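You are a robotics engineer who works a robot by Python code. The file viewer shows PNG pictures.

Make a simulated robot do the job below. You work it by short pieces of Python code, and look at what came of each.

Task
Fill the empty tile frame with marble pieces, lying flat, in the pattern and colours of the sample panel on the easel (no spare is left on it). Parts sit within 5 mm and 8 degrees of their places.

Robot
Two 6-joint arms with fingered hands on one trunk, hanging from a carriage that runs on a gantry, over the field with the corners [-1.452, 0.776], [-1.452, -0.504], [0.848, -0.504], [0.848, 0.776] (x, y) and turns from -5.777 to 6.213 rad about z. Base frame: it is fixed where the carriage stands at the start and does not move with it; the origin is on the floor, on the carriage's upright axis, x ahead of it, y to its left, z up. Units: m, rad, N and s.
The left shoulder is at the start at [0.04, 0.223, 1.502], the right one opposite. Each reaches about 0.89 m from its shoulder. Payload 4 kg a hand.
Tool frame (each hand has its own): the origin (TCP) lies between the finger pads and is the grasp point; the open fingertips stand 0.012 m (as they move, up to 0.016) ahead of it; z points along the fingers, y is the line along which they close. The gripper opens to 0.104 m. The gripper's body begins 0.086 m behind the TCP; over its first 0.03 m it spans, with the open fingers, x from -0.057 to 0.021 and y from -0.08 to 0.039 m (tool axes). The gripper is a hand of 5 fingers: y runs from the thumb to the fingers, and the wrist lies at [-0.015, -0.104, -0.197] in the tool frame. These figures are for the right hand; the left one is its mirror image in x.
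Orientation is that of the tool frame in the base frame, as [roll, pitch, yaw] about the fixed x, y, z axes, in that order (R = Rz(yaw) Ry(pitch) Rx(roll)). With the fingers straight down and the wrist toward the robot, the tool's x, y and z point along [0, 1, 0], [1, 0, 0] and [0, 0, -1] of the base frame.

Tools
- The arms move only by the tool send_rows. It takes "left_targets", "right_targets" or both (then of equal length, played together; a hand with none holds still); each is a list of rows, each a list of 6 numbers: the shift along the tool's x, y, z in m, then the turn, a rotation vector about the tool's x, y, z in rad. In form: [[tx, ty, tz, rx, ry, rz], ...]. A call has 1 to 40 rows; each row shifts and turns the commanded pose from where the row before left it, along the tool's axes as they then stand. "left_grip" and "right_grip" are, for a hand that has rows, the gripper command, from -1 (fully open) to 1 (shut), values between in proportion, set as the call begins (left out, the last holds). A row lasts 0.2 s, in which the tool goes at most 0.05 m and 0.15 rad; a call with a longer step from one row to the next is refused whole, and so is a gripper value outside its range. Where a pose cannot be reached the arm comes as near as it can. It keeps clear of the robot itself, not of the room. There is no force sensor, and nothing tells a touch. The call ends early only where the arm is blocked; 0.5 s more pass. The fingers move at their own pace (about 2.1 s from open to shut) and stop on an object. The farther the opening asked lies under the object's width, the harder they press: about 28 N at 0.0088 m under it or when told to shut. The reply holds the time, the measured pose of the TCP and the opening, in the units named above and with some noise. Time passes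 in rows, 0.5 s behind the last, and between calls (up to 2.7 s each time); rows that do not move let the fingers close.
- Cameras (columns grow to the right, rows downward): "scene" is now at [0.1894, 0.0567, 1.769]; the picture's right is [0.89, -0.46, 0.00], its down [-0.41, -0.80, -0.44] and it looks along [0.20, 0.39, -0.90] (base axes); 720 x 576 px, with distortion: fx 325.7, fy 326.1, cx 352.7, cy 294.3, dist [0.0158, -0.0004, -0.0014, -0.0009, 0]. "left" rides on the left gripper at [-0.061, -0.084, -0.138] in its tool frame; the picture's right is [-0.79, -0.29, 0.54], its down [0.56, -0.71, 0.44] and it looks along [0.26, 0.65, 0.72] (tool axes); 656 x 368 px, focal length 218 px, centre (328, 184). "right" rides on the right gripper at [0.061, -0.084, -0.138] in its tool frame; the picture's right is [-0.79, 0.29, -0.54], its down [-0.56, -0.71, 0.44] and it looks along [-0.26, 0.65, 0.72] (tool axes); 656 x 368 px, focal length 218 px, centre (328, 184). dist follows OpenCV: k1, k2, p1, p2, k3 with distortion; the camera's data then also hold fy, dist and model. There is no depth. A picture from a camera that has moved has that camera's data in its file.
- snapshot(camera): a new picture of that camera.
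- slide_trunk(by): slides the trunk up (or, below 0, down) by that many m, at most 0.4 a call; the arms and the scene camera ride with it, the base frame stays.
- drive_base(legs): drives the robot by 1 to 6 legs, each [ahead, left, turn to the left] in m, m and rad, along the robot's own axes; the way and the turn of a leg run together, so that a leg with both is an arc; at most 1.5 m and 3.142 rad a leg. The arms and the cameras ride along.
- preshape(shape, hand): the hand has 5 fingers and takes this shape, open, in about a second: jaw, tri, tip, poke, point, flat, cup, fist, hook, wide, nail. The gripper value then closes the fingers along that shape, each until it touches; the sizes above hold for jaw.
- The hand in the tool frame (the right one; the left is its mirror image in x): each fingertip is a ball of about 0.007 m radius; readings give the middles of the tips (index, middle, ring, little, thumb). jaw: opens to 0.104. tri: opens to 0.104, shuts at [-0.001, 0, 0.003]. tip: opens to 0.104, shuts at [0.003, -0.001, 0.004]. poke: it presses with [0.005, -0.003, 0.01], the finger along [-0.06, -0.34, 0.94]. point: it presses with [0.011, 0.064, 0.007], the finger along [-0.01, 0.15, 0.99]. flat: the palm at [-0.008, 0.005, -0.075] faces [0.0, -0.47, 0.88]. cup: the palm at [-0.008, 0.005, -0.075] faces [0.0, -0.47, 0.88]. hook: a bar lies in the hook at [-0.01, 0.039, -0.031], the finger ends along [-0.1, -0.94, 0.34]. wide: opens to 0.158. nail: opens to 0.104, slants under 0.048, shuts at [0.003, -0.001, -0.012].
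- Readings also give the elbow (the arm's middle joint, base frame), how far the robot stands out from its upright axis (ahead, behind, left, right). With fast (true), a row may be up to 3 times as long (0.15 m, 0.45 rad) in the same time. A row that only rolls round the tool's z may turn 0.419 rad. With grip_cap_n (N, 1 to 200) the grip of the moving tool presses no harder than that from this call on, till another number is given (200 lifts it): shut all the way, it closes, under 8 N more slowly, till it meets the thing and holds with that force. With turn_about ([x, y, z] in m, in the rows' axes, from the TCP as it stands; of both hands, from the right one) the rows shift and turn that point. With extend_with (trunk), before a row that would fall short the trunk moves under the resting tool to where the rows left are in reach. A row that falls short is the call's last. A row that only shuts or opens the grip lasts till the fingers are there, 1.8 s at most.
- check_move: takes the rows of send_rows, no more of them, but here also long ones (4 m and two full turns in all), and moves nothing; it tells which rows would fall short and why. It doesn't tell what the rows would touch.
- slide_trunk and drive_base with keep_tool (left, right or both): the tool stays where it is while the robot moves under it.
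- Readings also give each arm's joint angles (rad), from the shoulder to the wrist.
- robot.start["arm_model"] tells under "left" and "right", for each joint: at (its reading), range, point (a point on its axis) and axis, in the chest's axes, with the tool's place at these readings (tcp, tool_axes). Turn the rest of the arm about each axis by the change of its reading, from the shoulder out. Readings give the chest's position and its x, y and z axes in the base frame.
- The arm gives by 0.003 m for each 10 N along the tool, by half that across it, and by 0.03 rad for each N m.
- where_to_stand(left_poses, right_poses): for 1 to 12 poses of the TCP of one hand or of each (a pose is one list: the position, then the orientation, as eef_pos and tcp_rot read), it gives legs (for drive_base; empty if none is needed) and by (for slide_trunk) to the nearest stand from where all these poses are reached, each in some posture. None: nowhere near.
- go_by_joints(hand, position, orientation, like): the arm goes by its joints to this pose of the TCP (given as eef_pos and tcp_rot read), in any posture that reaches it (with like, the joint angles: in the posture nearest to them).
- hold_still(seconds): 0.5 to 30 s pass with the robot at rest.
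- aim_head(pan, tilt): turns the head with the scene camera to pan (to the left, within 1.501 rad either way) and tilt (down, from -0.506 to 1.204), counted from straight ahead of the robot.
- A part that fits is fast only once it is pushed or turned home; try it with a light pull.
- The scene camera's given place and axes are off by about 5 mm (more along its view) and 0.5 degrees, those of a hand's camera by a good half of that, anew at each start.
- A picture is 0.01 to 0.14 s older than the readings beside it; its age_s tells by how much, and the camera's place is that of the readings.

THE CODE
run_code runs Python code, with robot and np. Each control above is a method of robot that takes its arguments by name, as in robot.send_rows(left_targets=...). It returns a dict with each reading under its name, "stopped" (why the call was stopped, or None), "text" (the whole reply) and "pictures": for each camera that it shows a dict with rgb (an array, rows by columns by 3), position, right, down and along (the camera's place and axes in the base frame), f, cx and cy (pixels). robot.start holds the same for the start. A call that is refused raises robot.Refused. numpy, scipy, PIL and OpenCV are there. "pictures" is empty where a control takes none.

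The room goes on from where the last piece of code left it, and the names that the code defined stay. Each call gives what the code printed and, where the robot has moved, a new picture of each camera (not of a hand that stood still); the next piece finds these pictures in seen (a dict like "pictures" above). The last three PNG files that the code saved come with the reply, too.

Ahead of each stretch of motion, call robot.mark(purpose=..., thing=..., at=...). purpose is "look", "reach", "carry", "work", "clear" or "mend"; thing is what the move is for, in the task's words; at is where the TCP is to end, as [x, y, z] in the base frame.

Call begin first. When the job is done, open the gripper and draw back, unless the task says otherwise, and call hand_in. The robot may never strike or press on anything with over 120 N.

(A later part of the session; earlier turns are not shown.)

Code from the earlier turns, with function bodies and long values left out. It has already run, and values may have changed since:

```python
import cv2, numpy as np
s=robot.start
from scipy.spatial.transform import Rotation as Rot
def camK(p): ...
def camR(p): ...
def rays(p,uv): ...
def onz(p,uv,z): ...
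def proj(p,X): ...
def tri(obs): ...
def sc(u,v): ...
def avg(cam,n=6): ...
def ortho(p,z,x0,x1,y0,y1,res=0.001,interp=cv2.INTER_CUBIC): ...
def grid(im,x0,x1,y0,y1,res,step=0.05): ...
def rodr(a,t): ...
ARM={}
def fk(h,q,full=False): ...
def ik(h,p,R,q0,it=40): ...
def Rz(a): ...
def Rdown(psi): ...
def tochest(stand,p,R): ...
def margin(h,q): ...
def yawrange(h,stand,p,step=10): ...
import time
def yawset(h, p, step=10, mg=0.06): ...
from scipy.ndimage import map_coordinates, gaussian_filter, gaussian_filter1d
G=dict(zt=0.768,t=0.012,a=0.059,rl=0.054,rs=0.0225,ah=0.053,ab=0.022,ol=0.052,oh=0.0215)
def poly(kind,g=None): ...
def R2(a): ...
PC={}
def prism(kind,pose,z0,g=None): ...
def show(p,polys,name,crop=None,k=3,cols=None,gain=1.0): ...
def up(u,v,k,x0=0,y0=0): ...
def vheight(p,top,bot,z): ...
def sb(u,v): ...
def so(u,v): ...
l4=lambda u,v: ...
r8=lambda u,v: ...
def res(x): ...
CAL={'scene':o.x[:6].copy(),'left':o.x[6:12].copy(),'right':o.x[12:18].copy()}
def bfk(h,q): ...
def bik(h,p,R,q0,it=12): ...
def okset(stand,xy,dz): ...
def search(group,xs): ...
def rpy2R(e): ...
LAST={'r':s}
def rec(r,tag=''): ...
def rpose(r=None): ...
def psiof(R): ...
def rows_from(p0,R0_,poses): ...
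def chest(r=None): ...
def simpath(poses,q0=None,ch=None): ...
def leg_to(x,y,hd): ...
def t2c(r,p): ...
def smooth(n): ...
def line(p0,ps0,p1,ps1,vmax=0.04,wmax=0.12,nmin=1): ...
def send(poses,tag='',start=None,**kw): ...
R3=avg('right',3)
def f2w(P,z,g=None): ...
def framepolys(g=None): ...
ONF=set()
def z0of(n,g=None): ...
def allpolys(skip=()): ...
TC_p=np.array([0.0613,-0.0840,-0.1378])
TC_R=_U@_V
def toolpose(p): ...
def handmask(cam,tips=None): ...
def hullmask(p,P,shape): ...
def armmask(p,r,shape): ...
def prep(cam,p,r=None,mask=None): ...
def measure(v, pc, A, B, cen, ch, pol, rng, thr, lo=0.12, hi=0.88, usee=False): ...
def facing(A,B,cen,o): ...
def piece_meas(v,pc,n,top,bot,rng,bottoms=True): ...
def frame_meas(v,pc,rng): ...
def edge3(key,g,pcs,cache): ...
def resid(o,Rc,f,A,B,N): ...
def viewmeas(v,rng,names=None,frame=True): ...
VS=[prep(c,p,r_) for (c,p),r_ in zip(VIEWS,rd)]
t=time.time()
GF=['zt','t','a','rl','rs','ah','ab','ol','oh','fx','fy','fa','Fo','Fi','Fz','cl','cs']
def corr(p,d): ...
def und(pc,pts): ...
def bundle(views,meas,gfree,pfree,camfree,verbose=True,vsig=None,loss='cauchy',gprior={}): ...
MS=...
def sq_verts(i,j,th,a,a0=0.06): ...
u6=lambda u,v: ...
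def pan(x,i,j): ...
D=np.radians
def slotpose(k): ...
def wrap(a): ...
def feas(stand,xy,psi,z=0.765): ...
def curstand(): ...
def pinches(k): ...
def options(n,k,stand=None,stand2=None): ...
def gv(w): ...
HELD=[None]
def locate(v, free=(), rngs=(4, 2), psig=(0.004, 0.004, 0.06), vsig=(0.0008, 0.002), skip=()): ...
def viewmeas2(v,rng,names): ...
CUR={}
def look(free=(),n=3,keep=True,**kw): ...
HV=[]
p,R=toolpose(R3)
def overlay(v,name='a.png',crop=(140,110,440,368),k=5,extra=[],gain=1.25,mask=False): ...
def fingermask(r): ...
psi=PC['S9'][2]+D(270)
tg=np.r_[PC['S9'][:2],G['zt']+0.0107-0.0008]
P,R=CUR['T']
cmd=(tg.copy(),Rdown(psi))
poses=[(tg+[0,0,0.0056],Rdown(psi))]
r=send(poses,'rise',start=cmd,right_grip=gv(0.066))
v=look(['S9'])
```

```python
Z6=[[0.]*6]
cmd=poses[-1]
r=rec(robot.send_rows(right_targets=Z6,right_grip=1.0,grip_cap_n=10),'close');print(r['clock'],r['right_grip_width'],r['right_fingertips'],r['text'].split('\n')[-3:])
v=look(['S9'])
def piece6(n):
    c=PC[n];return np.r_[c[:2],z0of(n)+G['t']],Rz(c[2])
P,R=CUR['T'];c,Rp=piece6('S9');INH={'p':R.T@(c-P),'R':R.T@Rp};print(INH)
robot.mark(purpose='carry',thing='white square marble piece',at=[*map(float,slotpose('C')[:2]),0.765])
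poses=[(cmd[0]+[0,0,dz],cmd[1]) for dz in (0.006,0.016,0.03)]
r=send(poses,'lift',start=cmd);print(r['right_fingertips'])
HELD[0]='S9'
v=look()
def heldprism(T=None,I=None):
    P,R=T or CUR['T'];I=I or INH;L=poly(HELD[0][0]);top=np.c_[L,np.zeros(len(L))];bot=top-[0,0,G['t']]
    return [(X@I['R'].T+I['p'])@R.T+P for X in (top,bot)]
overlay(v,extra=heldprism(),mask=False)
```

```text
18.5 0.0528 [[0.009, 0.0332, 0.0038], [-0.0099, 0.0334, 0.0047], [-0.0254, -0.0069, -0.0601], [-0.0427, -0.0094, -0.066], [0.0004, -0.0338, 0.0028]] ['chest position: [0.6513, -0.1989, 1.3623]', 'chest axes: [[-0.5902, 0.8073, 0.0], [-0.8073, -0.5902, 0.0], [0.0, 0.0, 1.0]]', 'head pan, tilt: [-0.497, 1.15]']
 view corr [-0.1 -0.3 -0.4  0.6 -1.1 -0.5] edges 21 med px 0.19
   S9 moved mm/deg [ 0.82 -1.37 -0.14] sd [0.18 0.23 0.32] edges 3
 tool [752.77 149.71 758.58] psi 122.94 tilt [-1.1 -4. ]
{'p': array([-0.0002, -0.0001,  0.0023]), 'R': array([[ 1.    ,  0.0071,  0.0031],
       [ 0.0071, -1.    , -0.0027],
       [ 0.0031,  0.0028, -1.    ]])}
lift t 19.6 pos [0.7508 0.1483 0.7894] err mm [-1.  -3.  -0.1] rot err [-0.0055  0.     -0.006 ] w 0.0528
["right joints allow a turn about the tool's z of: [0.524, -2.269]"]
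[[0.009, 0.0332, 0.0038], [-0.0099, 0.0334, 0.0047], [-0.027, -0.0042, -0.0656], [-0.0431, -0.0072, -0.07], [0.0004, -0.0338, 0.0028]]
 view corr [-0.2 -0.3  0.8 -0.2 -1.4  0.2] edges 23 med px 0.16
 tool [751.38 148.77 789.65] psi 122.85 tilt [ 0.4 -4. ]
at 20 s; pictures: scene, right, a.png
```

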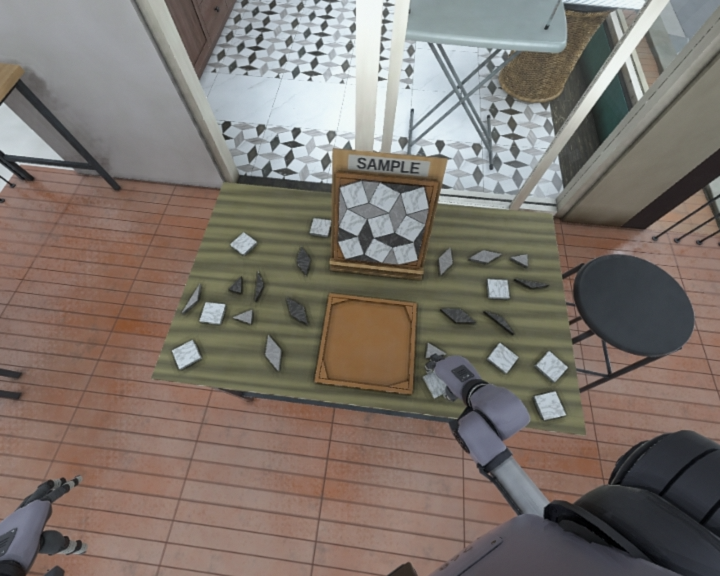

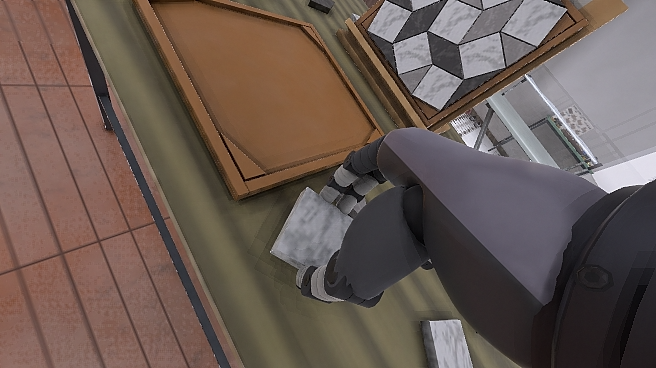

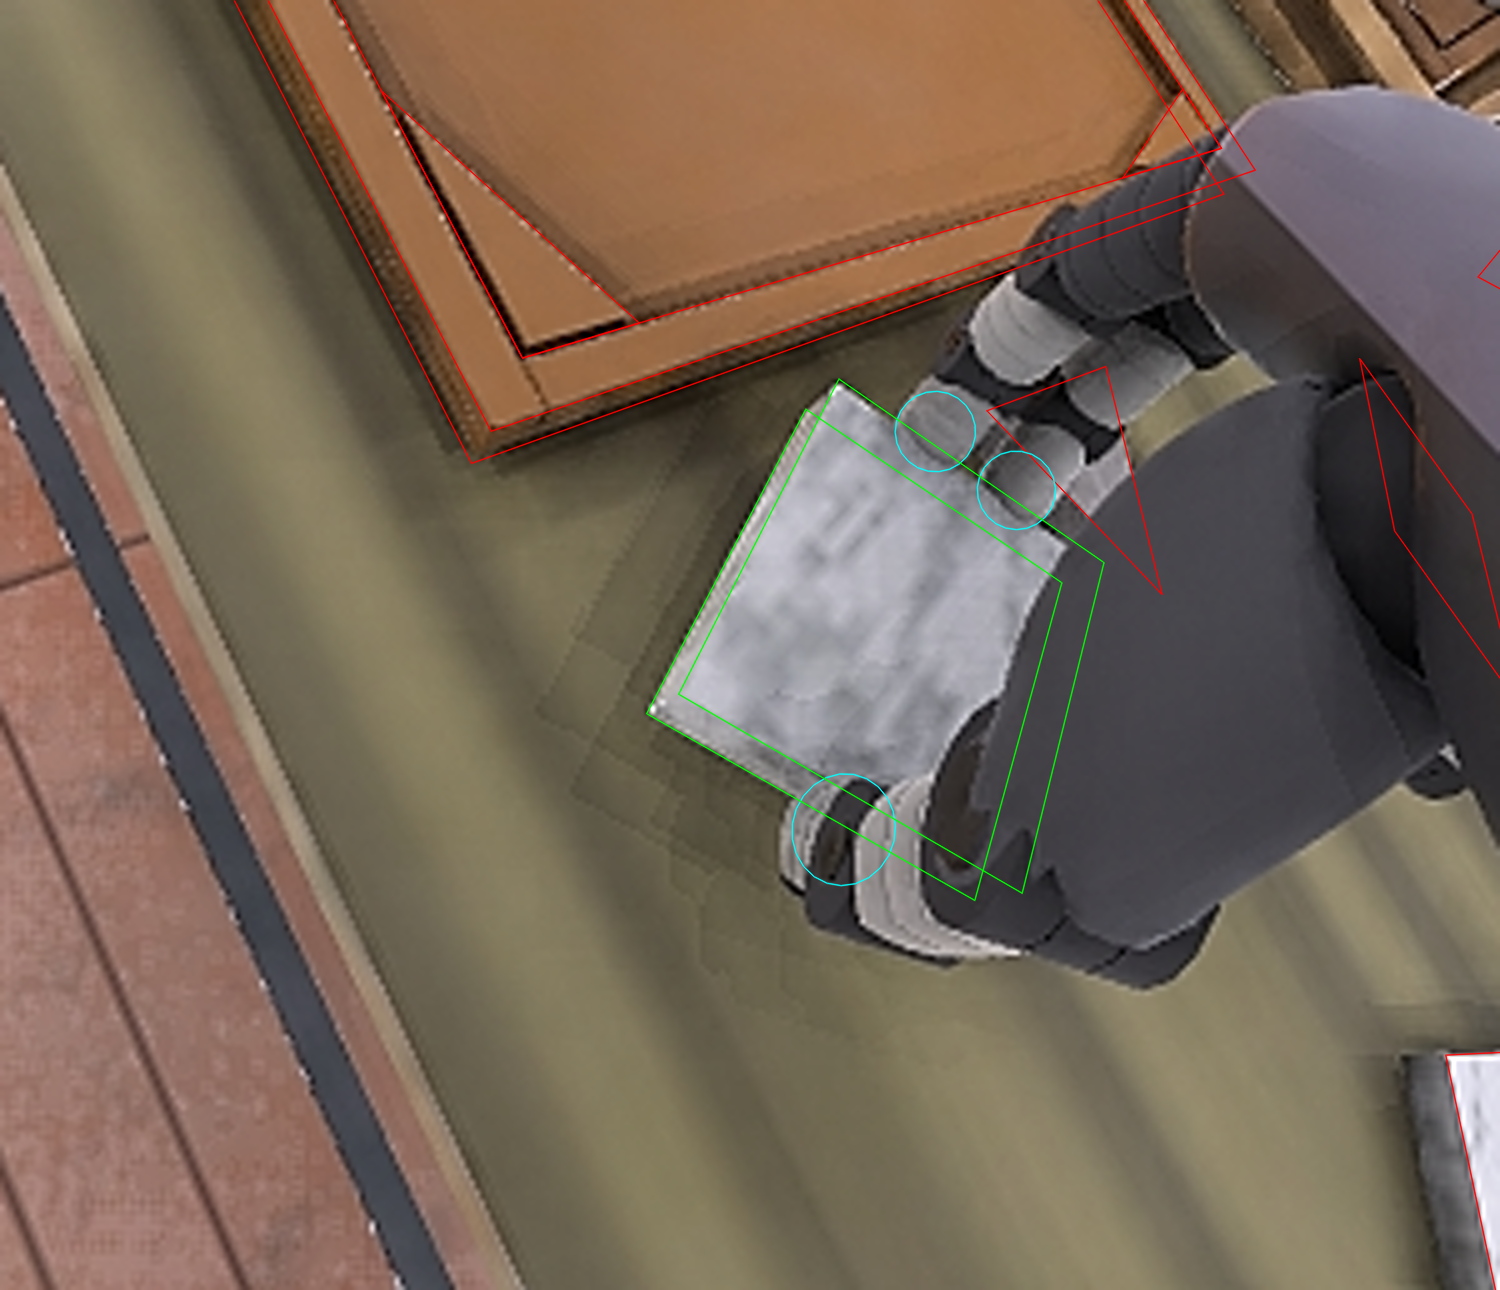

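```python
def inhand(v,rngs=(3,1.5),sig=(0.002,0.002,0.001,0.03,0.03,0.05),verbose=True):
    n=HELD[0];T=toolpose(v['p']);pc=corr(v['p'],CAL['right']);sig=np.array(sig);x=np.zeros(6);I0=dict(INH)
    def I(x): return dict(p=I0['p']+x[:3],R=Rot.from_rotvec(x[3:]).as_matrix()@I0['R'])
    for rg in rngs:
        top,bot=heldprism(T,I(x));ms=[];cen=top.mean(0);o=pc['position'];N_=len(top)
        for i in range(N_):
            j=(i+1)%N_;f=facing(top[i],top[j],cen,o)
            for lo,hi in ((0.06,0.5),(0.5,0.94)):
                c=[]
                if f>0.1:
                    m=measure(v,pc,bot[i],bot[j],bot.mean(0)+[0,0,G['t']],'lum',1 if n[1]=='D' else -1,rg,4,lo,hi)
                    if m:m['sig']*=1.5;ms.append(('b',i,m))
                    m=measure(v,pc,top[i],top[j],cen,'lum',-1,min(rg,2),4,lo,hi)
                    if m:m['sig']*=1.5;ms.append(('t',i,m))
                else:
                    m=measure(v,pc,top[i],top[j],cen,'yel' if n[1]=='D' else 'lum',1 if n[1]=='D' else -1,rg,3 if n[1]=='D' else 6,lo,hi)
                    if m:ms.append(('t',i,m))
        N=und(pc,np.array([m[2]['pts'] for m in ms]));sg=np.array([m[2]['sig'] for m in ms])
        def fun(x):
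            tb=dict(zip('tb',heldprism(T,I(x))));A=np.array([tb[w][i] for w,i,m in ms]);B=np.array([tb[w][(i+1)%N_] for w,i,m in ms])
            return (resid(o,camR(pc),pc['f'],A,B,N)/sg[:,None]).ravel()
        for it in range(6):
            r0=fun(x);J=np.array([(fun(x+np.eye(6)[i]*sig[i]*1e-3)-r0)/1e-3 for i in range(6)]).T
            w=1/(1+(r0/(6.0 if it<2 else 2.0))**2);H=J.T@(J*w[:,None])+np.eye(6);x=x-np.linalg.solve(H,J.T@(w*r0)+x/sig)*sig
    sd=np.sqrt(np.diag(np.linalg.inv(H)))*sig;k=np.array([1e3]*3+[57.3]*3)
    if verbose:print(' in hand: change',np.round(x*k,2),'sd',np.round(sd*k,2),'\n  ',[(m[0],m[1],np.round(e,1).tolist()) for m,e in zip(ms,fun(x).reshape(-1,2)*sg[:,None])])
    return I(x)
I1=inhand(v)
show(v['p'],[],'a.png',(255,165,385,315),10,gain=1.4)
show(HV[3]['p'],[],'b.png',(255,165,385,315),10,gain=1.4)
```

```text
in hand: change [ 1.64  0.83 -0.44 -0.78 -8.84  0.28] sd [0.21 0.34 0.72 0.69 0.74 0.39] 
   [('b', 0, [-0.2, 0.7]), ('t', 0, [-0.5, 0.5]), ('t', 2, [-0.2, 0.4]), ('b', 3, [-0.2, -0.4]), ('t', 3, [0.5, 0.5]), ('b', 3, [-0.4, -0.6]), ('t', 3, [0.4, 0.5])]
at 20 s; pictures: a.png, b.png
```

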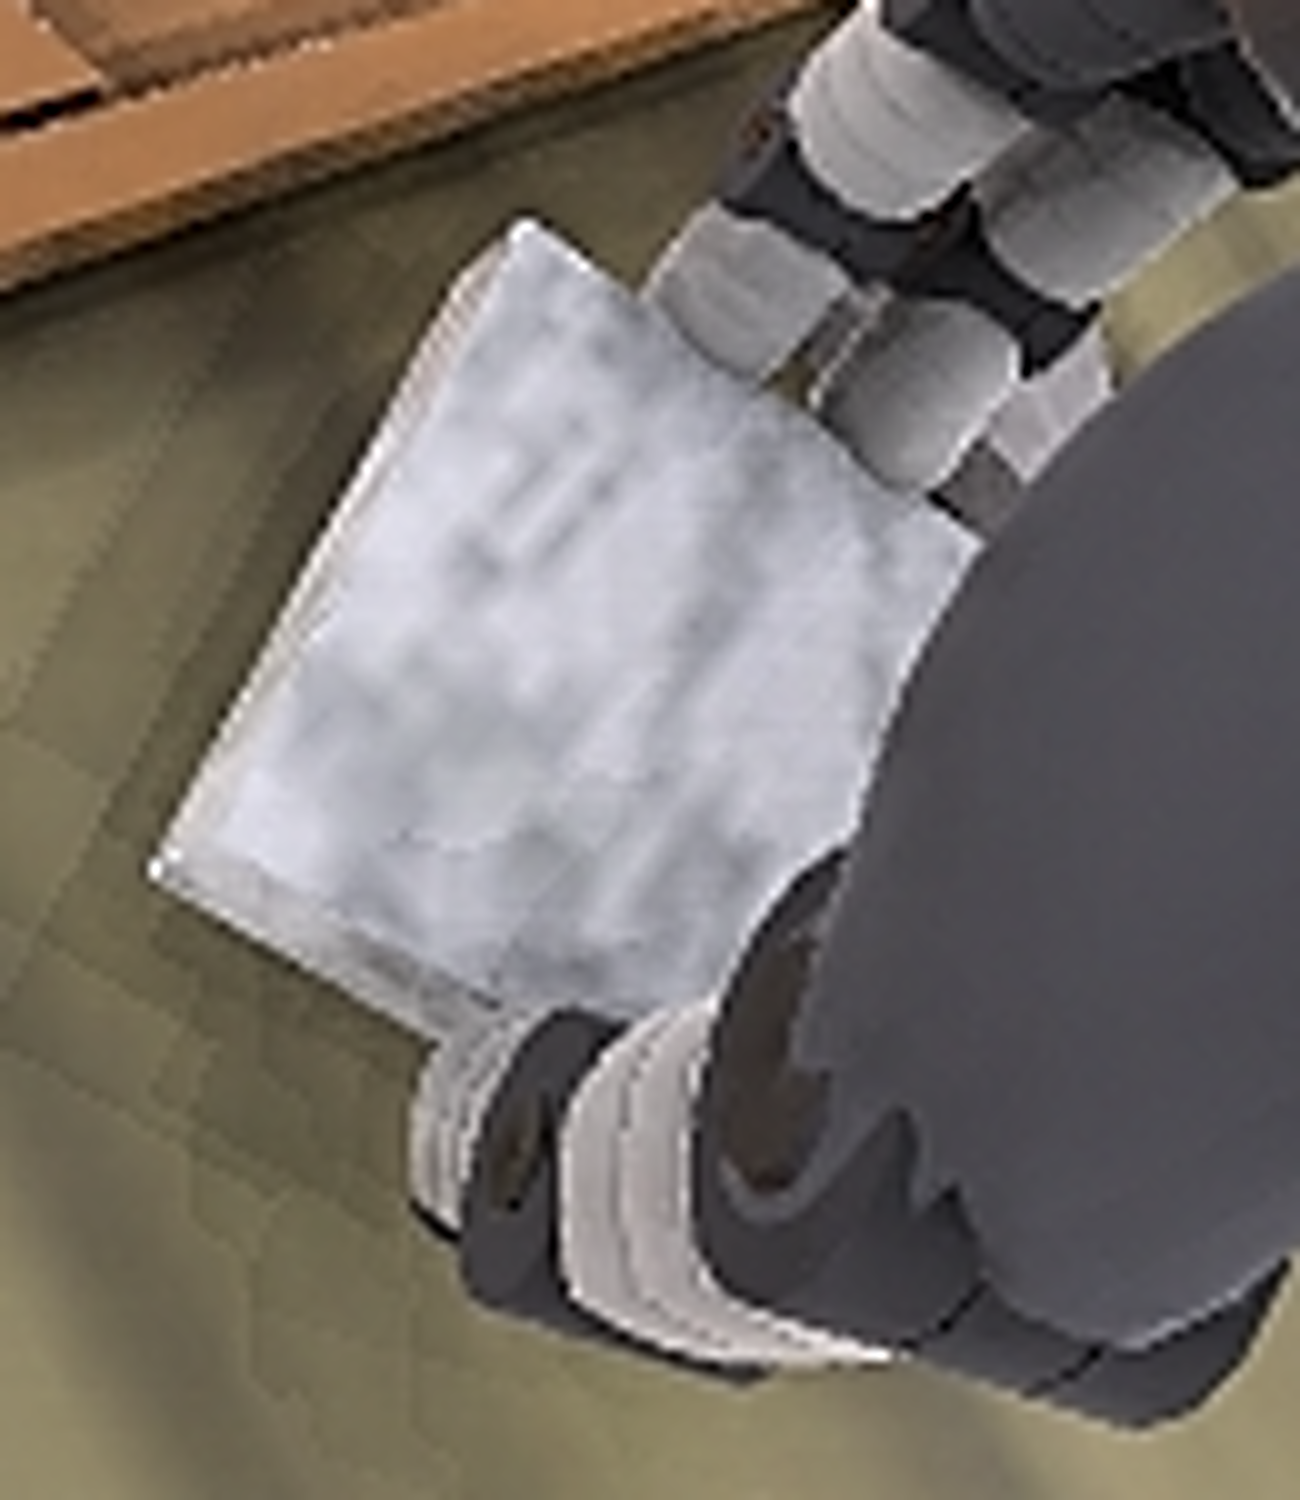

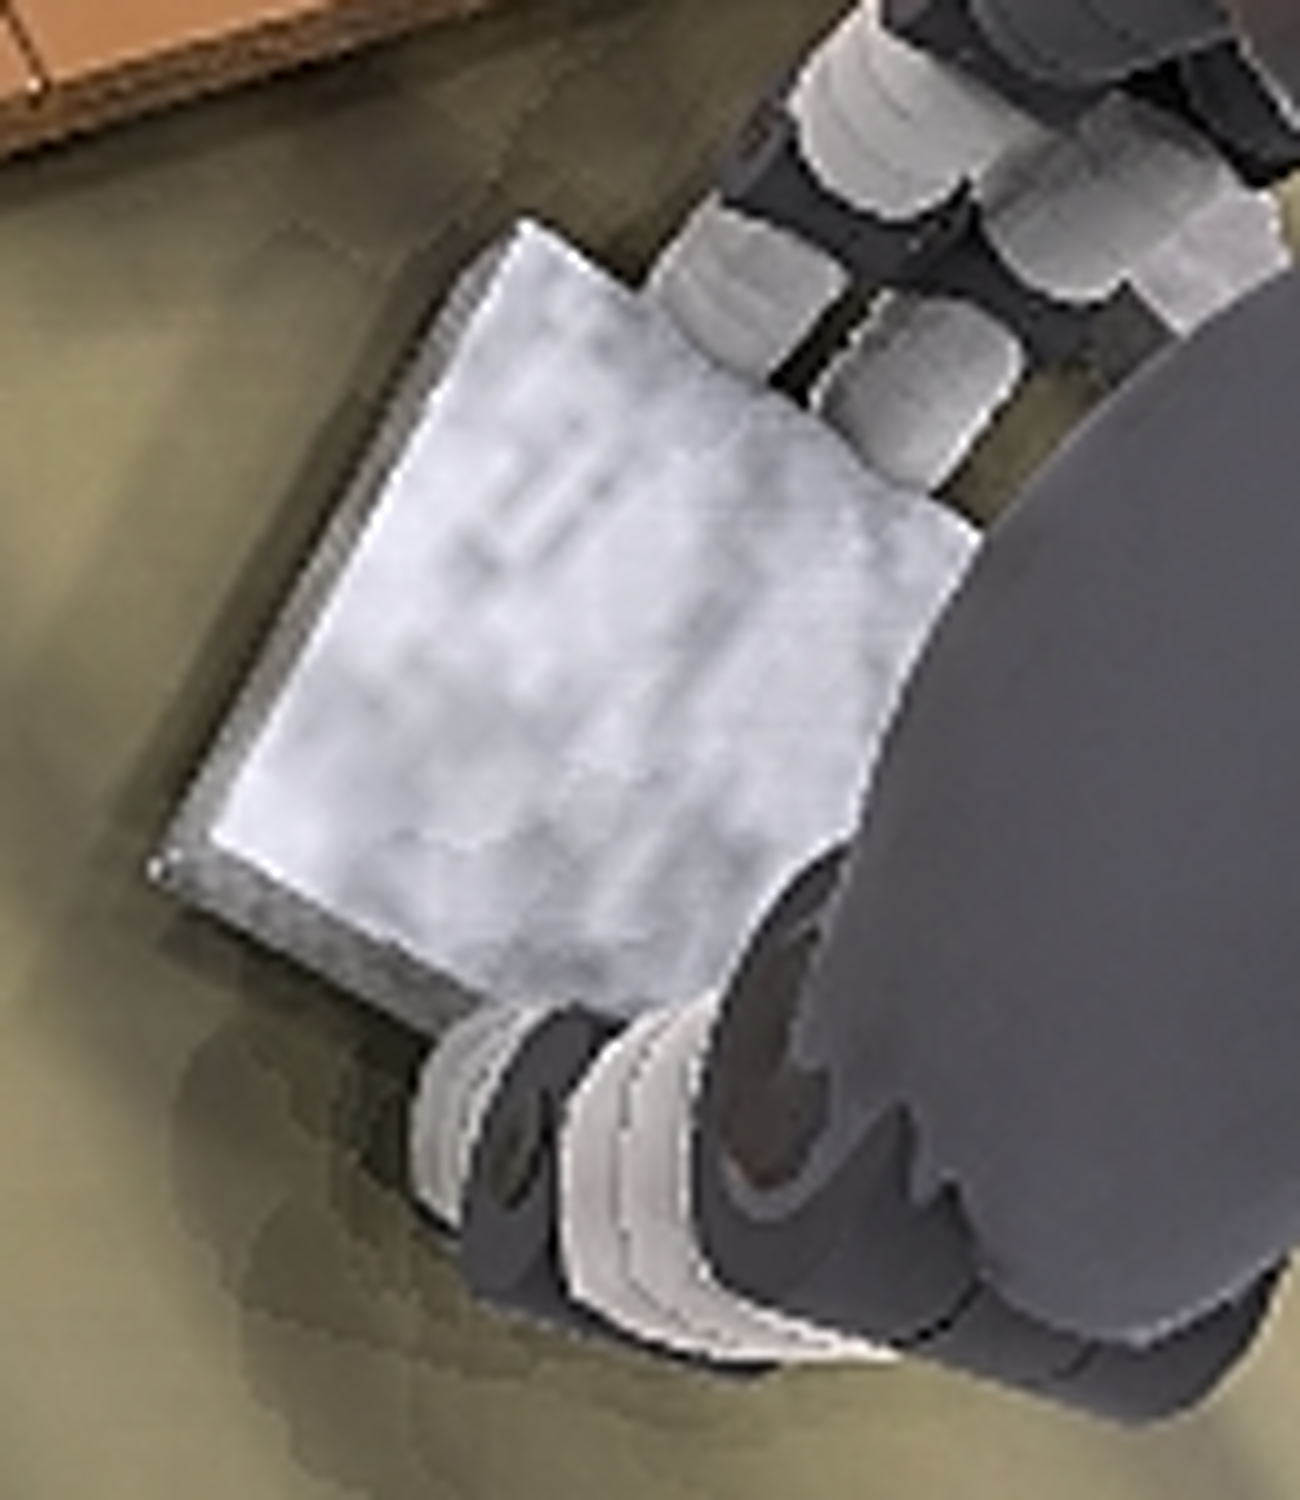

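```python
from scipy.spatial.transform import Slerp
def path(p0,R0_,p1,R1_,up=0.0,zc=None,vmax=0.042,wmax=0.135,rise=0.0,nmin=2):
    # one flowing path: straight up first, across at height zc, straight down at the end
    zc=max(p0[2],p1[2]) if zc is None else zc
    u=np.linspace(0,1,400);sm=lambda t: (lambda t:t*t*(3-2*t))(np.clip(t,0,1))
    a=0.12 if zc-p0[2]>0.004 else 0.0; b=0.12 if zc-p1[2]>0.004 else 0.0
    h=sm((u-a)/(1-a-b))
    z=zc+(p0[2]-zc)*(1-sm(u/0.24))+(p1[2]-zc)*sm((u-0.76)/0.24)
    P=np.c_[p0[0]+(p1[0]-p0[0])*h,p0[1]+(p1[1]-p0[1])*h,z]
    ps0=psiof(R0_);hd=curstand()[2];ps0=hd+wrap(ps0-hd);ps1=hd+wrap(psiof(R1_)-hd)
    t0=Rot.from_matrix(Rdown(ps0).T@R0_).as_rotvec();t1=Rot.from_matrix(Rdown(ps1).T@R1_).as_rotvec()
    dang=np.hypot(ps1-ps0,np.linalg.norm(t1-t0))
    dP=np.diff(P,axis=0);cost=np.maximum(np.sqrt(dP[:,0]**2+dP[:,1]**2+(2.0*dP[:,2])**2)/vmax,np.diff(h)*dang/wmax)+1e-6;cum=np.r_[0,np.cumsum(cost)]
    n=int(max(nmin,np.ceil(cum[-1]+1.0)));w=np.ones(n)
    if n>2:w[0]=0.55;w[-1]=0.45
    tt=np.interp(np.cumsum(w)/w.sum()*cum[-1],cum,u);out=[]
    for t in tt:
        hh=np.interp(t,u,h);out.append((np.array([np.interp(t,u,P[:,k]) for k in range(3)]),Rdown(ps0+(ps1-ps0)*hh)@Rot.from_rotvec(t0+(t1-t0)*hh).as_matrix()))
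    out[-1]=(np.array(p1,float),R1_);return out
def tool_for(pose,zbot):
    Rp=Rz(pose[2]);R=Rp@INH['R'].T;return np.r_[pose[:2],zbot+G['t']]-R@INH['p'],R
def heldpose(T=None):
    P,R=T or CUR['T'];c=P+R@INH['p'];Rp=R@INH['R'];return np.r_[c[:2],np.arctan2(Rp[1,0],Rp[0,0])],c[2]-G['t'],Rp[:2,2]
def report(goal):
    hp,zb,tl=heldpose();e=hp-goal;e[2]=wrap(e[2])
    print(' held piece off goal mm/deg',np.round(e*[1e3,1e3,57.3],2),'above floor %.1f'%((zb-G['Ff'])*1000),'tilt deg',np.round(tl*57.3,2));return e
def symgoal(k,kind_sym,psi_want):
    g=slotpose(k);best=None
    for y in kind_sym:
        gg=g+[0,0,D(y)];d=abs(wrap(psiof(tool_for(gg,0)[1])-psi_want))
        if best is None or d<best[0]:best=(d,gg)
    return best[1]
def heldmask(v):
    pc=corr(v['p'],CAL['right']);m=hullmask(pc,np.vstack(heldprism(toolpose(v['p']))),(368,656))
    return cv2.dilate(m.astype(np.uint8),np.ones((7,7),np.uint8))>0
def look(free=(),n=3,keep=True,**kw):
    ims=[robot.snapshot(camera='right')['pictures']['right'] for i in range(n)]
    p=dict(ims[-1]);p['rgb']=np.mean([np.asarray(i['rgb'],np.float32) for i in ims],0)
    v=prep('right',p,mask=fingermask(LAST['r']));v['r']=LAST['r'];v['fmask']=v['mask'];v['held']=HELD[0]
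    if HELD[0]: v['mask']=v['mask']|heldmask(v)
    CUR['v']=v;CUR['T']=locate(v,free,**kw);P,R=CUR['T']
    print(' tool',np.round(P*1000,2),'psi %.2f'%np.degrees(psiof(R)),'tilt',np.round(R[:2,2]*1000,1))
    if keep:HV.append(v)
    return v
VGRIP=HV[3]
goal=symgoal('C',[0,90,180,270],D(112))
P,R=CUR['T'];Pt,Rt=tool_for(goal,G['Ff']+0.012)
poses=path(P,R,Pt,Rt);Q,E=simpath(poses);print(len(poses),E.max(),min(margin('right',q) for q in Q))
r=send(poses,'carry',start=(P,R))
v=look();report(goal);overlay(v,crop=(60,0,440,368),k=4,extra=heldprism())
```

```text
7 1.0441998520700286e-06 0.09101617282755109
carry t 20.8 pos [0.6538 0.1996 0.7893] err mm [ 91.1 -42.8  12.9] rot err [ 0.0066 -0.0014  0.082 ] w 0.0526
["right hand out of reach, approached as far as the arm can: row 4 (row 4: the arm would meet the robot's body; short by 0.026 m and 0.017 rad)", "right joints allow a turn about the tool's z of: [0.0, -2.269]"]
 view corr [ 1.8  0.8  0.  -0.7 -2.8  0.9] edges 29 med px 0.15
 tool [653.63 200.76 789.73] psi 117.51 tilt [-1.5 -0.5]
 held piece off goal mm/deg [ 90.9  -41.63   4.67] above floor 25.3 tilt deg [-0.   -0.19]
at 21 s; pictures: scene, right, a.png
```

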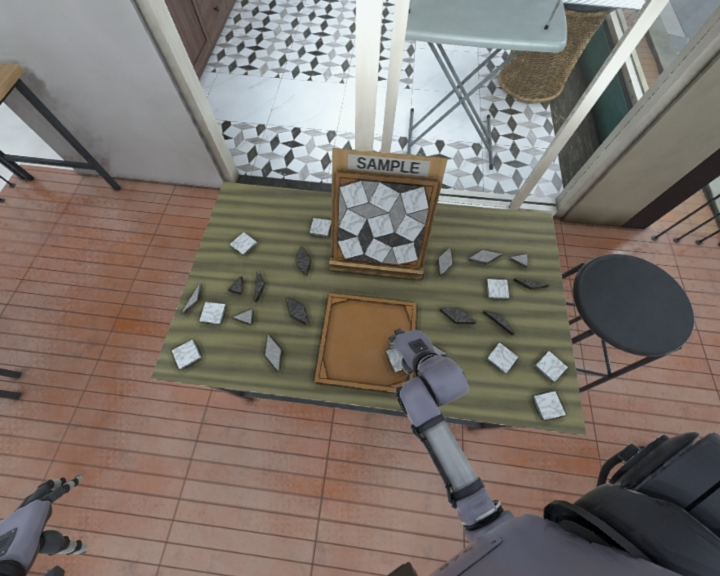

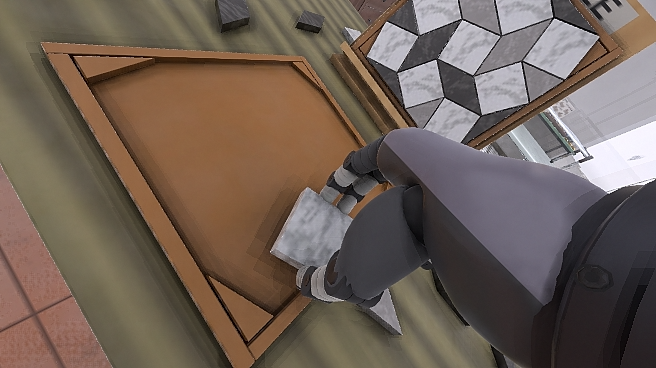

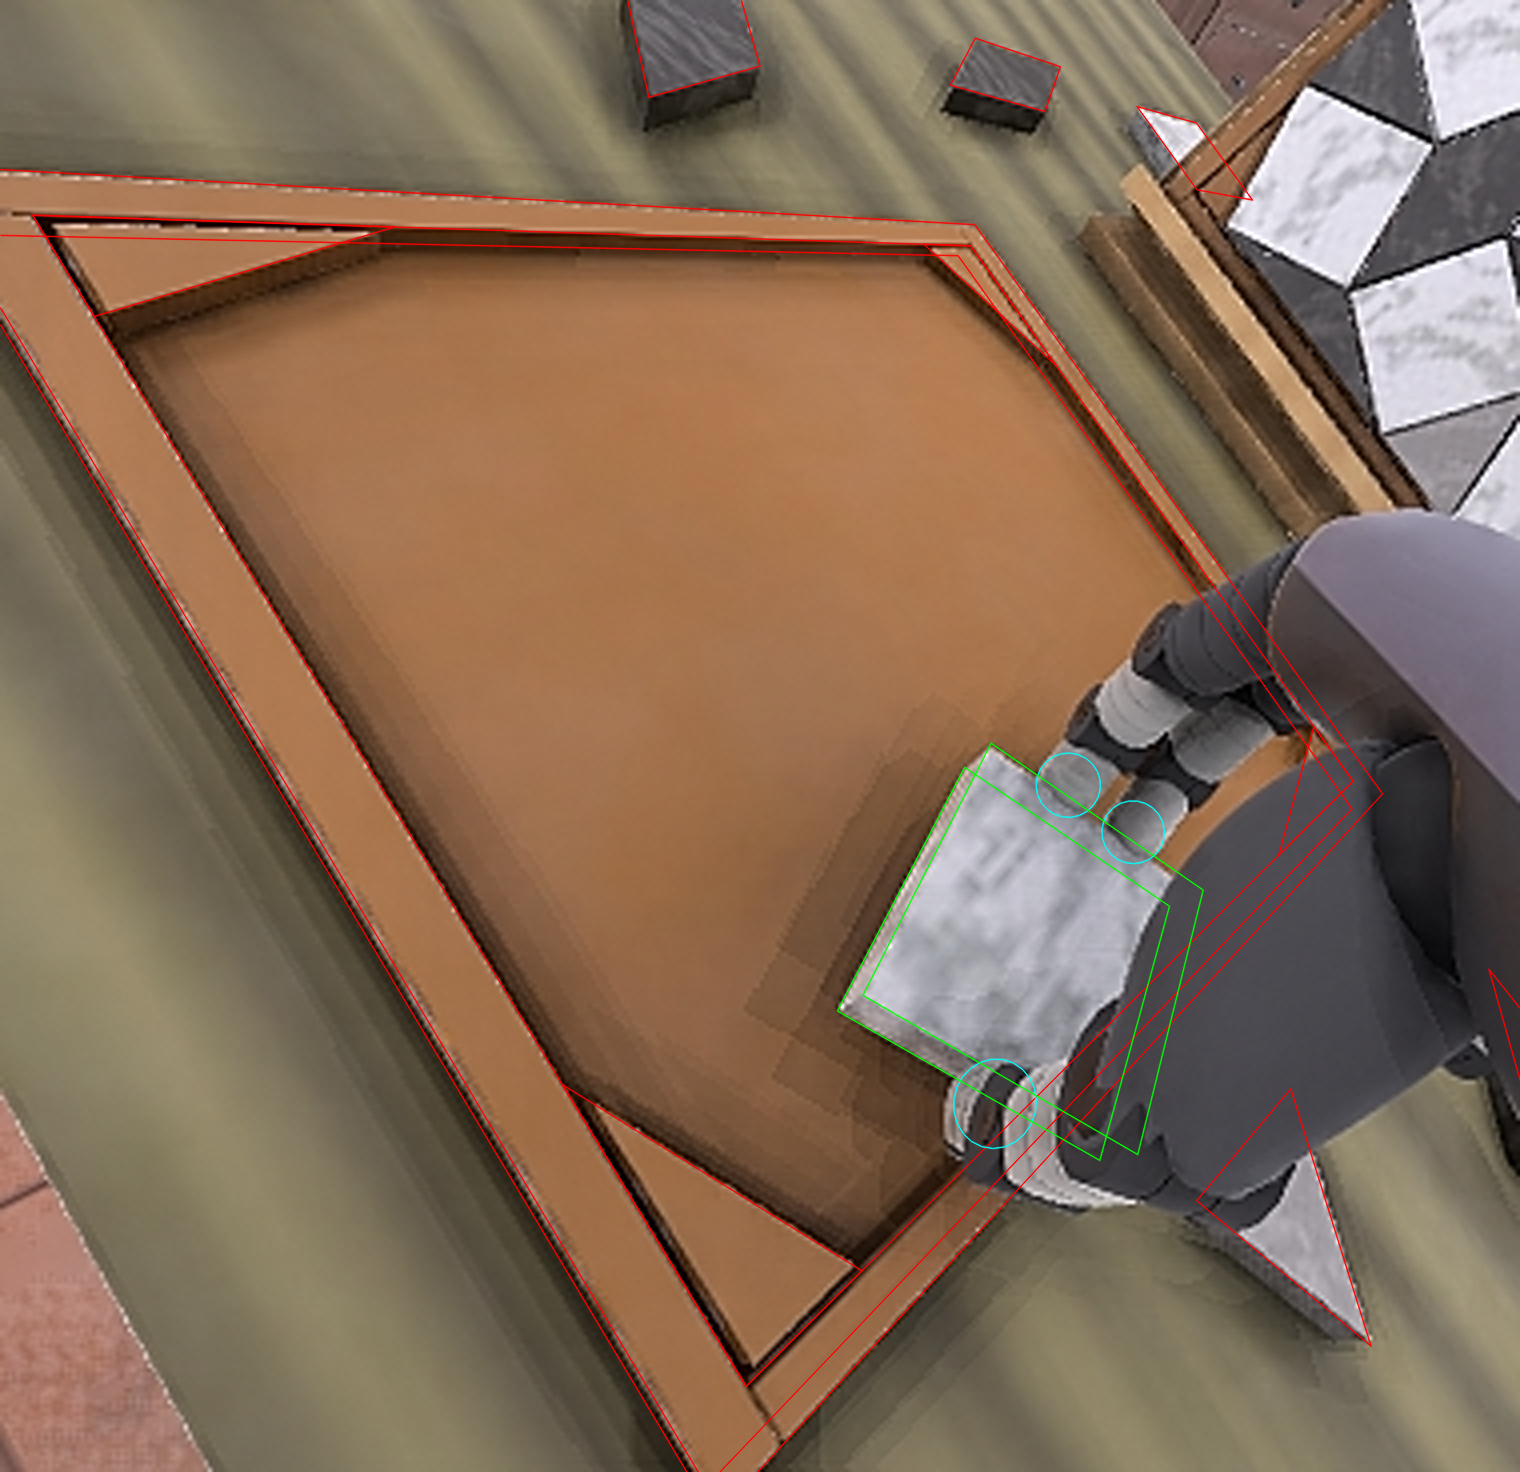

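```python
print(r['right_joint angles'],r['right_elbow'])
def check(poses,start=None):
    p0,R0_=start or CUR['T'];return robot.check_move(right_targets=rows_from(p0,R0_,poses))
P,R=CUR['T']
for xy,ps in [((0.563,0.242),202.5),((0.563,0.242),170),((0.563,0.242),150),((0.6,0.14),180),((0.563,0.164),247.5),((0.563,0.32),112),((0.6,0.34),101),((0.64,0.32),112),((0.66,0.4),90)]:
    ps_=path(P,R,np.r_[xy,0.77],Rdown(D(ps)));Q,E=simpath(ps_);c=check(ps_);print(xy,ps,np.round(Q[:,1],2),np.round(Q[-1],2),'\n   ',c['text'][:330])
print(c.keys())
```

```text
[-0.468, -0.188, 0.0, 1.934, -0.239, -0.817, 0.117] [0.8292, -0.1759, 1.0465]
(0.563, 0.242) 202.5 [-0.16 -0.13 -0.09 -0.06 -0.02  0.01  0.03  0.05  0.06  0.07  0.06  0.06  0.05] [ 0.05  0.05  0.    1.57  0.68 -1.46 -1.35] 
    every row is in reach
right fingertips at the last pose, as now bent (base frame): [[0.536, 0.22, 0.766], [0.529, 0.238, 0.766], [0.558, 0.268, 0.836], [0.554, 0.284, 0.841], [0.595, 0.254, 0.768]]
(0.563, 0.242) 170 [-0.17 -0.14 -0.12 -0.09 -0.07 -0.05 -0.03 -0.02 -0.02] [-0.11 -0.02  0.    1.71  0.46 -1.15 -0.86] 
    every row is in reach
right fingertips at the last pose, as now bent (base frame): [[0.529, 0.238, 0.767], [0.532, 0.257, 0.767], [0.573, 0.267, 0.836], [0.578, 0.282, 0.841], [0.597, 0.235, 0.768]]
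(0.563, 0.242) 150 [-0.18 -0.16 -0.15 -0.13 -0.12 -0.12] [-0.17 -0.12  0.    1.73  0.2  -0.98 -0.53] 
    every row is in reach
right fingertips at the last pose, as now bent (base frame): [[0.53, 0.25, 0.767], [0.54, 0.267, 0.767], [0.582, 0.262, 0.836], [0.592, 0.275, 0.841], [0.594, 0.224, 0.768]]
(0.6, 0.14) 180 [-0.18 -0.16 -0.15 -0.13 -0.12 -0.11 -0.1  -0.1  -0.1  -0.09] [-0.36 -0.09  0.    1.93  0.47 -1.22 -1.07] 
    every row is in reach
right fingertips at the last pose, as now bent (base frame): [[0.567, 0.13, 0.767], [0.567, 0.149, 0.767], [0.606, 0.166, 0.836], [0.608, 0.182, 0.841], [0.635, 0.139, 0.768]]
(0.563, 0.164) 247.5 [-0.17 -0.14 -0.11 -0.07 -0.04 -0.02  0.01  0.02  0.03  0.04  0.03  0.02  0.01 -0.02 -0.04 -0.07 -0.11 -0.13 -0.13] [ 0.09 -0.13  0.    1.5   0.45 -1.9  -2.  ] 
    every row is in reach
right fingertips at the last pose, as now bent (base frame): [[0.559, 0.128, 0.767], [0.542, 0.135, 0.767], [0.541, 0.178, 0.836], [0.527, 0.186, 0.841], [0.577, 0.195, 0.768]]
(0.563, 0.32) 112 [-0.18 -0.18 -0.17 -0.16 -0.15 -0.15] [-0.03 -0.15  0.    1.48 -0.36 -0.83  0.35] 
    every row is in reach
right fingertips at the last pose, as now bent (base frame): [[0.543, 0.347, 0.767], [0.56, 0.355, 0.767], [0.591, 0.325, 0.836], [0.606, 0.329, 0.841], [0.577, 0.288, 0.768]]
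(0.6, 0.34) 101 [-0.17 -0.15 -0.12 -0.1  -0.09 -0.09] [-0.03 -0.09  0.    1.46 -0.44 -0.87  0.6 ] 
    every row is in reach
right fingertips at the last pose, as now bent (base frame): [[0.586, 0.371, 0.767], [0.604, 0.375, 0.767], [0.628, 0.34, 0.836], [0.644, 0.341, 0.841], [0.607, 0.306, 0.768]]
(0.64, 0.32) 112 [-0.14 -0.08 -0.02  0.01  0.01] [-0.16  0.01  0.    1.62 -0.19 -0.84  0.33] 
    every row is in reach
right fingertips at the last pose, as now bent (base frame): [[0.62, 0.348, 0.767], [0.637, 0.355, 0.767], [0.668, 0.325, 0.836], [0.683, 0.329, 0.841], [0.654, 0.288, 0.768]]
(0.66, 0.4) 90 [-0.15 -0.08 -0.03  0.02  0.06  0.07  0.07] [ 0.04  0.07  0.    1.37 -0.38 -0.91  0.81] 
    every row is in reach
right fingertips at the last pose, as now bent (base frame): [[0.652, 0.433, 0.767], [0.671, 0.433, 0.767], [0.688, 0.394, 0.836], [0.704, 0.392, 0.841], [0.661, 0.365, 0.768]]
dict_keys(['stopped', 'text', 'every row is in reach', 'right fingertips at the last pose, as now bent (base frame)', 'pictures'])
at 21 s; pictures: scene
```

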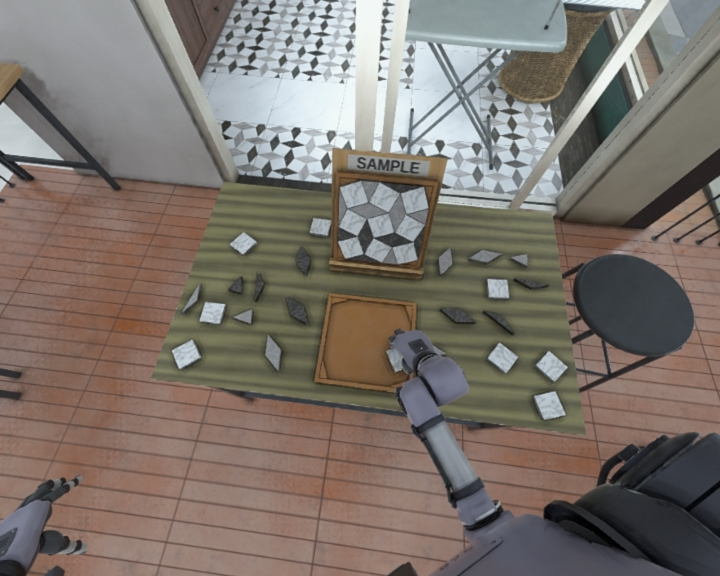

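```python
ARM['right']['rng'][1,0]=-0.19
def go(poses,tag='',start=None,**kw):
    start=start or CUR['T'];c=check(poses,start)
    if not c['text'].startswith('every row is in reach'): raise RuntimeError(c['text'])
    r=send(poses,tag,start=start,**kw);CUR['cmd']=poses[-1];return r
def send(poses,tag='',start=None,**kw):
    p0,R0_=start or rpose()
    r=rec(robot.send_rows(right_targets=rows_from(p0,R0_,poses),**kw),tag)
    extra=[l for l in r['text'].split('\n') if l.split(':')[0] not in s.keys() and 'joints allow' not in l]
    print(tag,'rows',len(poses),'t',r['clock'],'aim',np.round(poses[-1][0]*1000,2),'psi %.2f'%np.degrees(psiof(poses[-1][1])),'w',r['right_grip_width'],extra or '')
    return r
goal=symgoal('C',[0,90,180,270],D(202))
robot.mark(purpose='carry',thing='white square marble piece',at=[*map(float,goal[:2]),0.765])
Pt,Rt=tool_for(goal,G['Ff']+0.010)
r=go(path(P,R,Pt,Rt),'carry')
v=look();report(goal);overlay(v,crop=(60,0,440,368),k=4,extra=heldprism())
```

```text
carry rows 13 t 23.7 aim [562.93 242.22 774.44] psi -157.16 w 0.0526 
 view corr [ 0.3  0.2  0.6 -0.2 -4.7  0.2] edges 30 med px 0.15
 tool [562.84 242.08 772.72] psi -156.85 tilt [ 2.8 -2.1]
 held piece off goal mm/deg [-0.09 -0.14  0.31] above floor 8.3 tilt deg [0.06 0.02]
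at 24 s; pictures: scene, right, a.png
```

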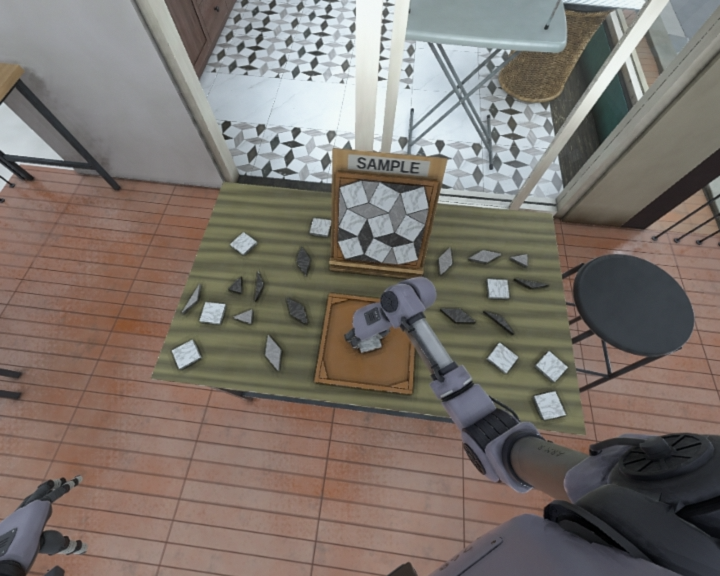

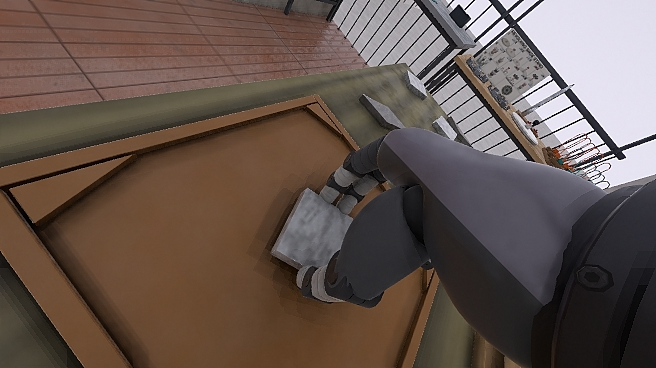

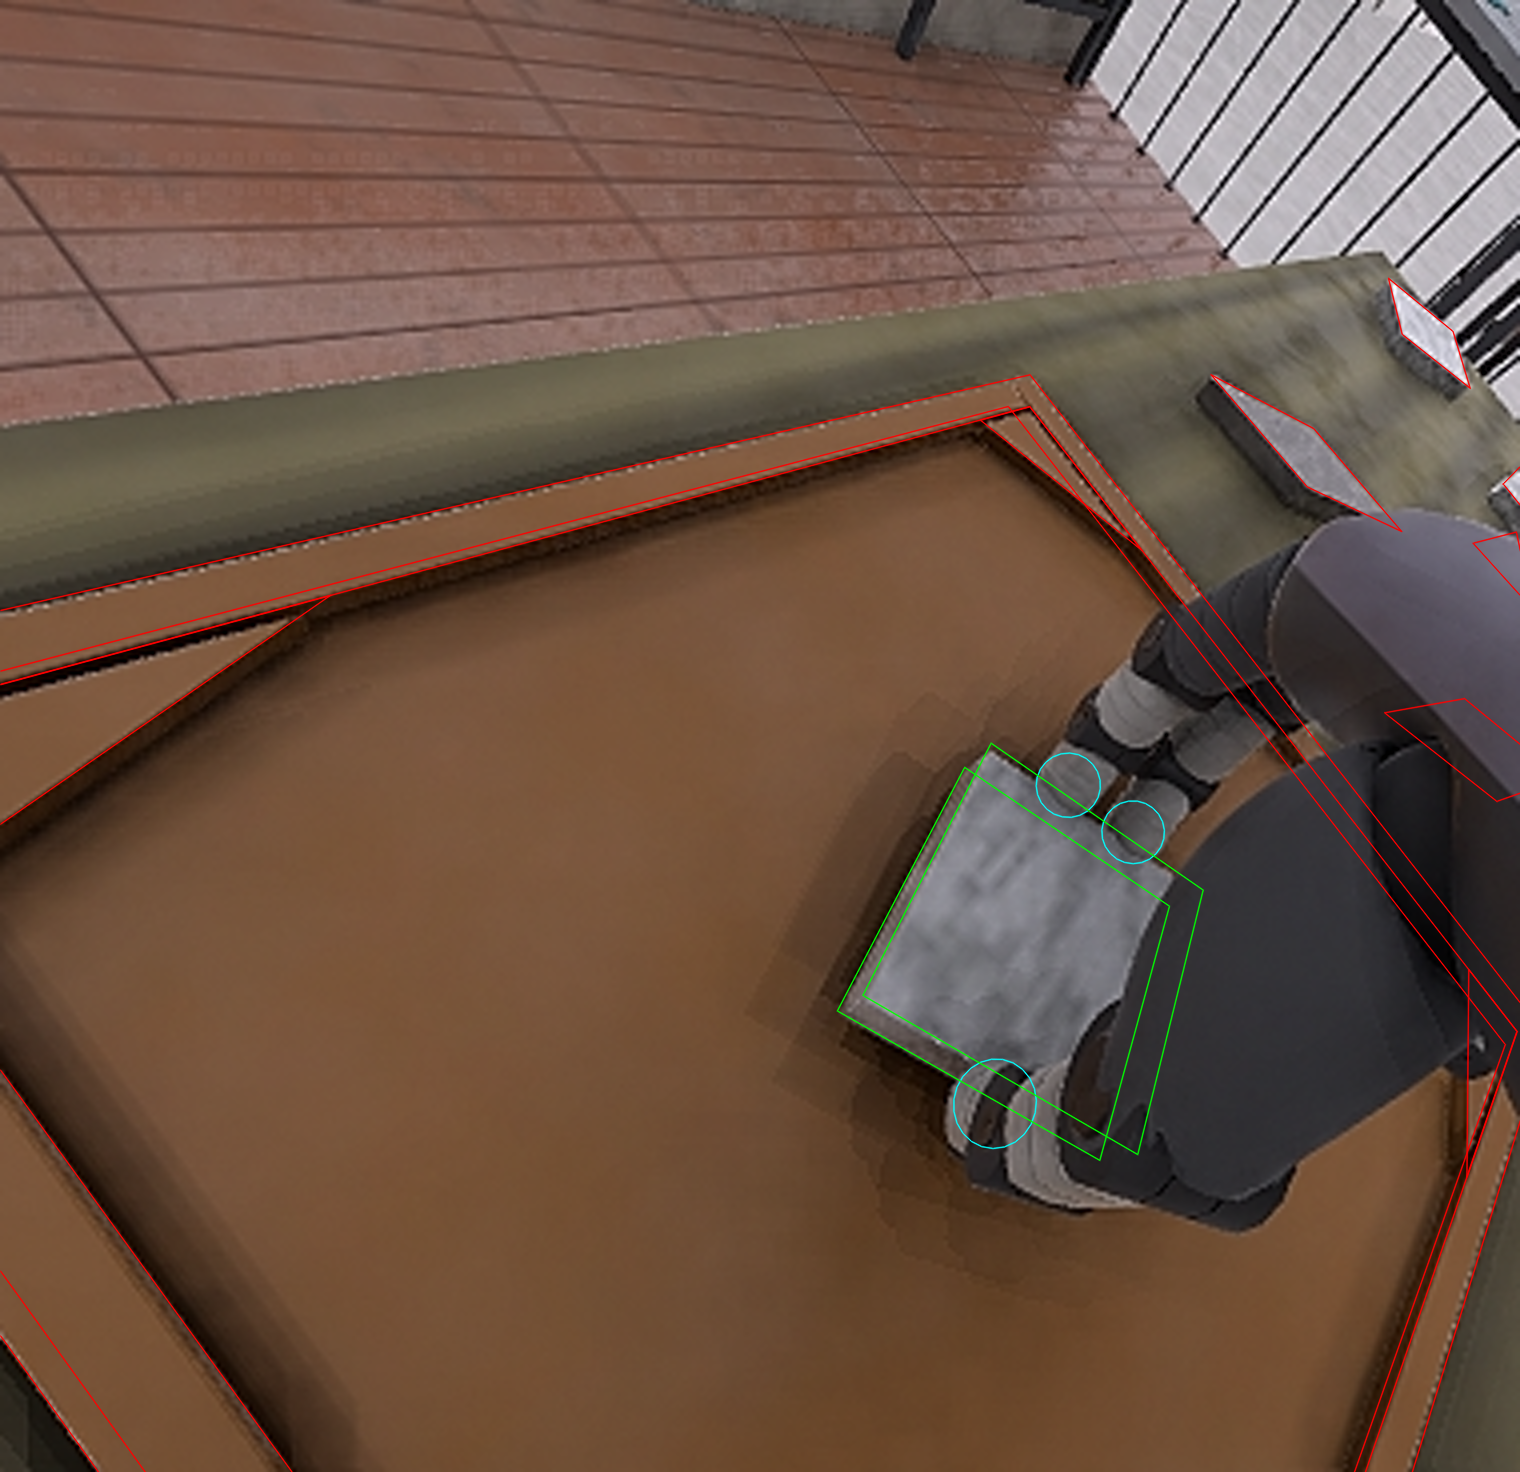

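```python
def hp(im,s1=0.8,s2=5): return gaussian_filter(im,s1)-gaussian_filter(im,s2)
def toolcam():
    return corr(dict(position=TC_p,right=TC_R[0],down=TC_R[1],along=TC_R[2],f=218.,cx=328.,cy=184.),CAL['right'])
def track(v,v0=None,I0=None,sig=(0.0005,0.0005,0.0015,0.04,0.06,0.03),verbose=True):
    v0=v0 or VGRIP;I0=I0 or INH0;pc=toolcam();L=poly(HELD[0][0]);sig=np.array(sig)
    g=np.mgrid[-0.06:0.06:0.0008,-0.06:0.06:0.0008].reshape(2,-1).T;ok=np.ones(len(g),bool)
    for i in range(len(L)):
        t=L[(i+1)%len(L)]-L[i];n=np.array([t[1],-t[0]])/np.linalg.norm(t);ok&=(g-L[i])@n<-0.0022
    X=np.c_[g[ok],np.zeros(ok.sum())];uv0=proj(pc,X@I0['R'].T+I0['p']);ii=np.round(uv0).astype(int)
    fm=v0.get('fmask',v0['mask'])|v['fmask'];k=~fm[ii[:,1],ii[:,0]];X=X[k];uv0=uv0[k]
    def I(x): return dict(p=I0['p']+x[:3],R=Rot.from_rotvec(x[3:]).as_matrix()@I0['R'])
    d2=((X[:,None,:2]-X[None,::6,:2])**2).sum(2);B=np.exp(-d2/(2*0.004**2));B/=B.sum(1,keepdims=True)
    def norm(a):
        a=np.log(np.maximum(a,3));a=a-B@a[::6];return a/(a.std()+1e-6)
    x=np.zeros(6)
    for sm in (1.5,0.7):
        A0=gaussian_filter(v0['lum'],sm);A1=gaussian_filter(v['lum'],sm);a0=norm(map_coordinates(A0,uv0[:,::-1].T,order=1))
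        def fun(x):
            J=I(x);uv=proj(pc,X@J['R'].T+J['p']);return (norm(map_coordinates(A1,uv[:,::-1].T,order=1))-a0)
        for it in range(8):
            r0=fun(x);J=np.array([(fun(x+np.eye(6)[i]*sig[i]*0.05)-fun(x-np.eye(6)[i]*sig[i]*0.05))/0.1 for i in range(6)]).T
            s_=max(np.median(np.abs(r0))*1.5,0.1);w=1/(1+(r0/(2*s_))**2)/(s_**2*12);H=J.T@(J*w[:,None])+np.eye(6);x=x-np.linalg.solve(H,J.T@(w*r0)+x/sig)*sig
    sd=np.sqrt(np.diag(np.linalg.inv(H)))*sig;k=np.array([1e3]*3+[57.3]*3);J=I(x)
    if verbose:print(' slip',np.round(x*k,2),'sd',np.round(sd*k,2),'rms %.2f'%r0.std(),'n',len(X),'px shift',np.round((proj(pc,X@J['R'].T+J['p'])-uv0).mean(0),2))
    return J
INH0=dict(INH)
for vv in HV[4:]: track(vv)
def rebundle(gfree=None,verbose=True):
    hv=[v for v in HV if v.get('use',True)]
    views=VS+[dict(v,p=v['raw']) for v in hv];meas=MS+[[m for m in v['ms'] if m[0] not in v.get('bad',())] for v in hv]
    names=sorted({m[0] for ms in meas for m in ms}-{'F'})
    return bundle(views,meas,gfree or GF,names,['scene','left','right'],vsig=(0.0007,0.0015),verbose=verbose,gprior={'zt':(0.744,0.002)})
HV[3]['bad']=['S9'];keepS9=PC['S9'].copy()
t=time.time();E_,sd=rebundle();print(time.time()-t)
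```

```text
Traceback (most recent call last):
  File "code29", line 28, in <module>
    for vv in HV[4:]: track(vv)
                      ~~~~~^^^^
  File "code29", line 11, in track
    fm=v0.get('fmask',v0['mask'])|v['fmask'];k=~fm[ii[:,1],ii[:,0]];X=X[k];uv0=uv0[k]
                                  ~^^^^^^^^^
KeyError: 'fmask'
at 24 s; pictures: none, as the robot has not moved
```

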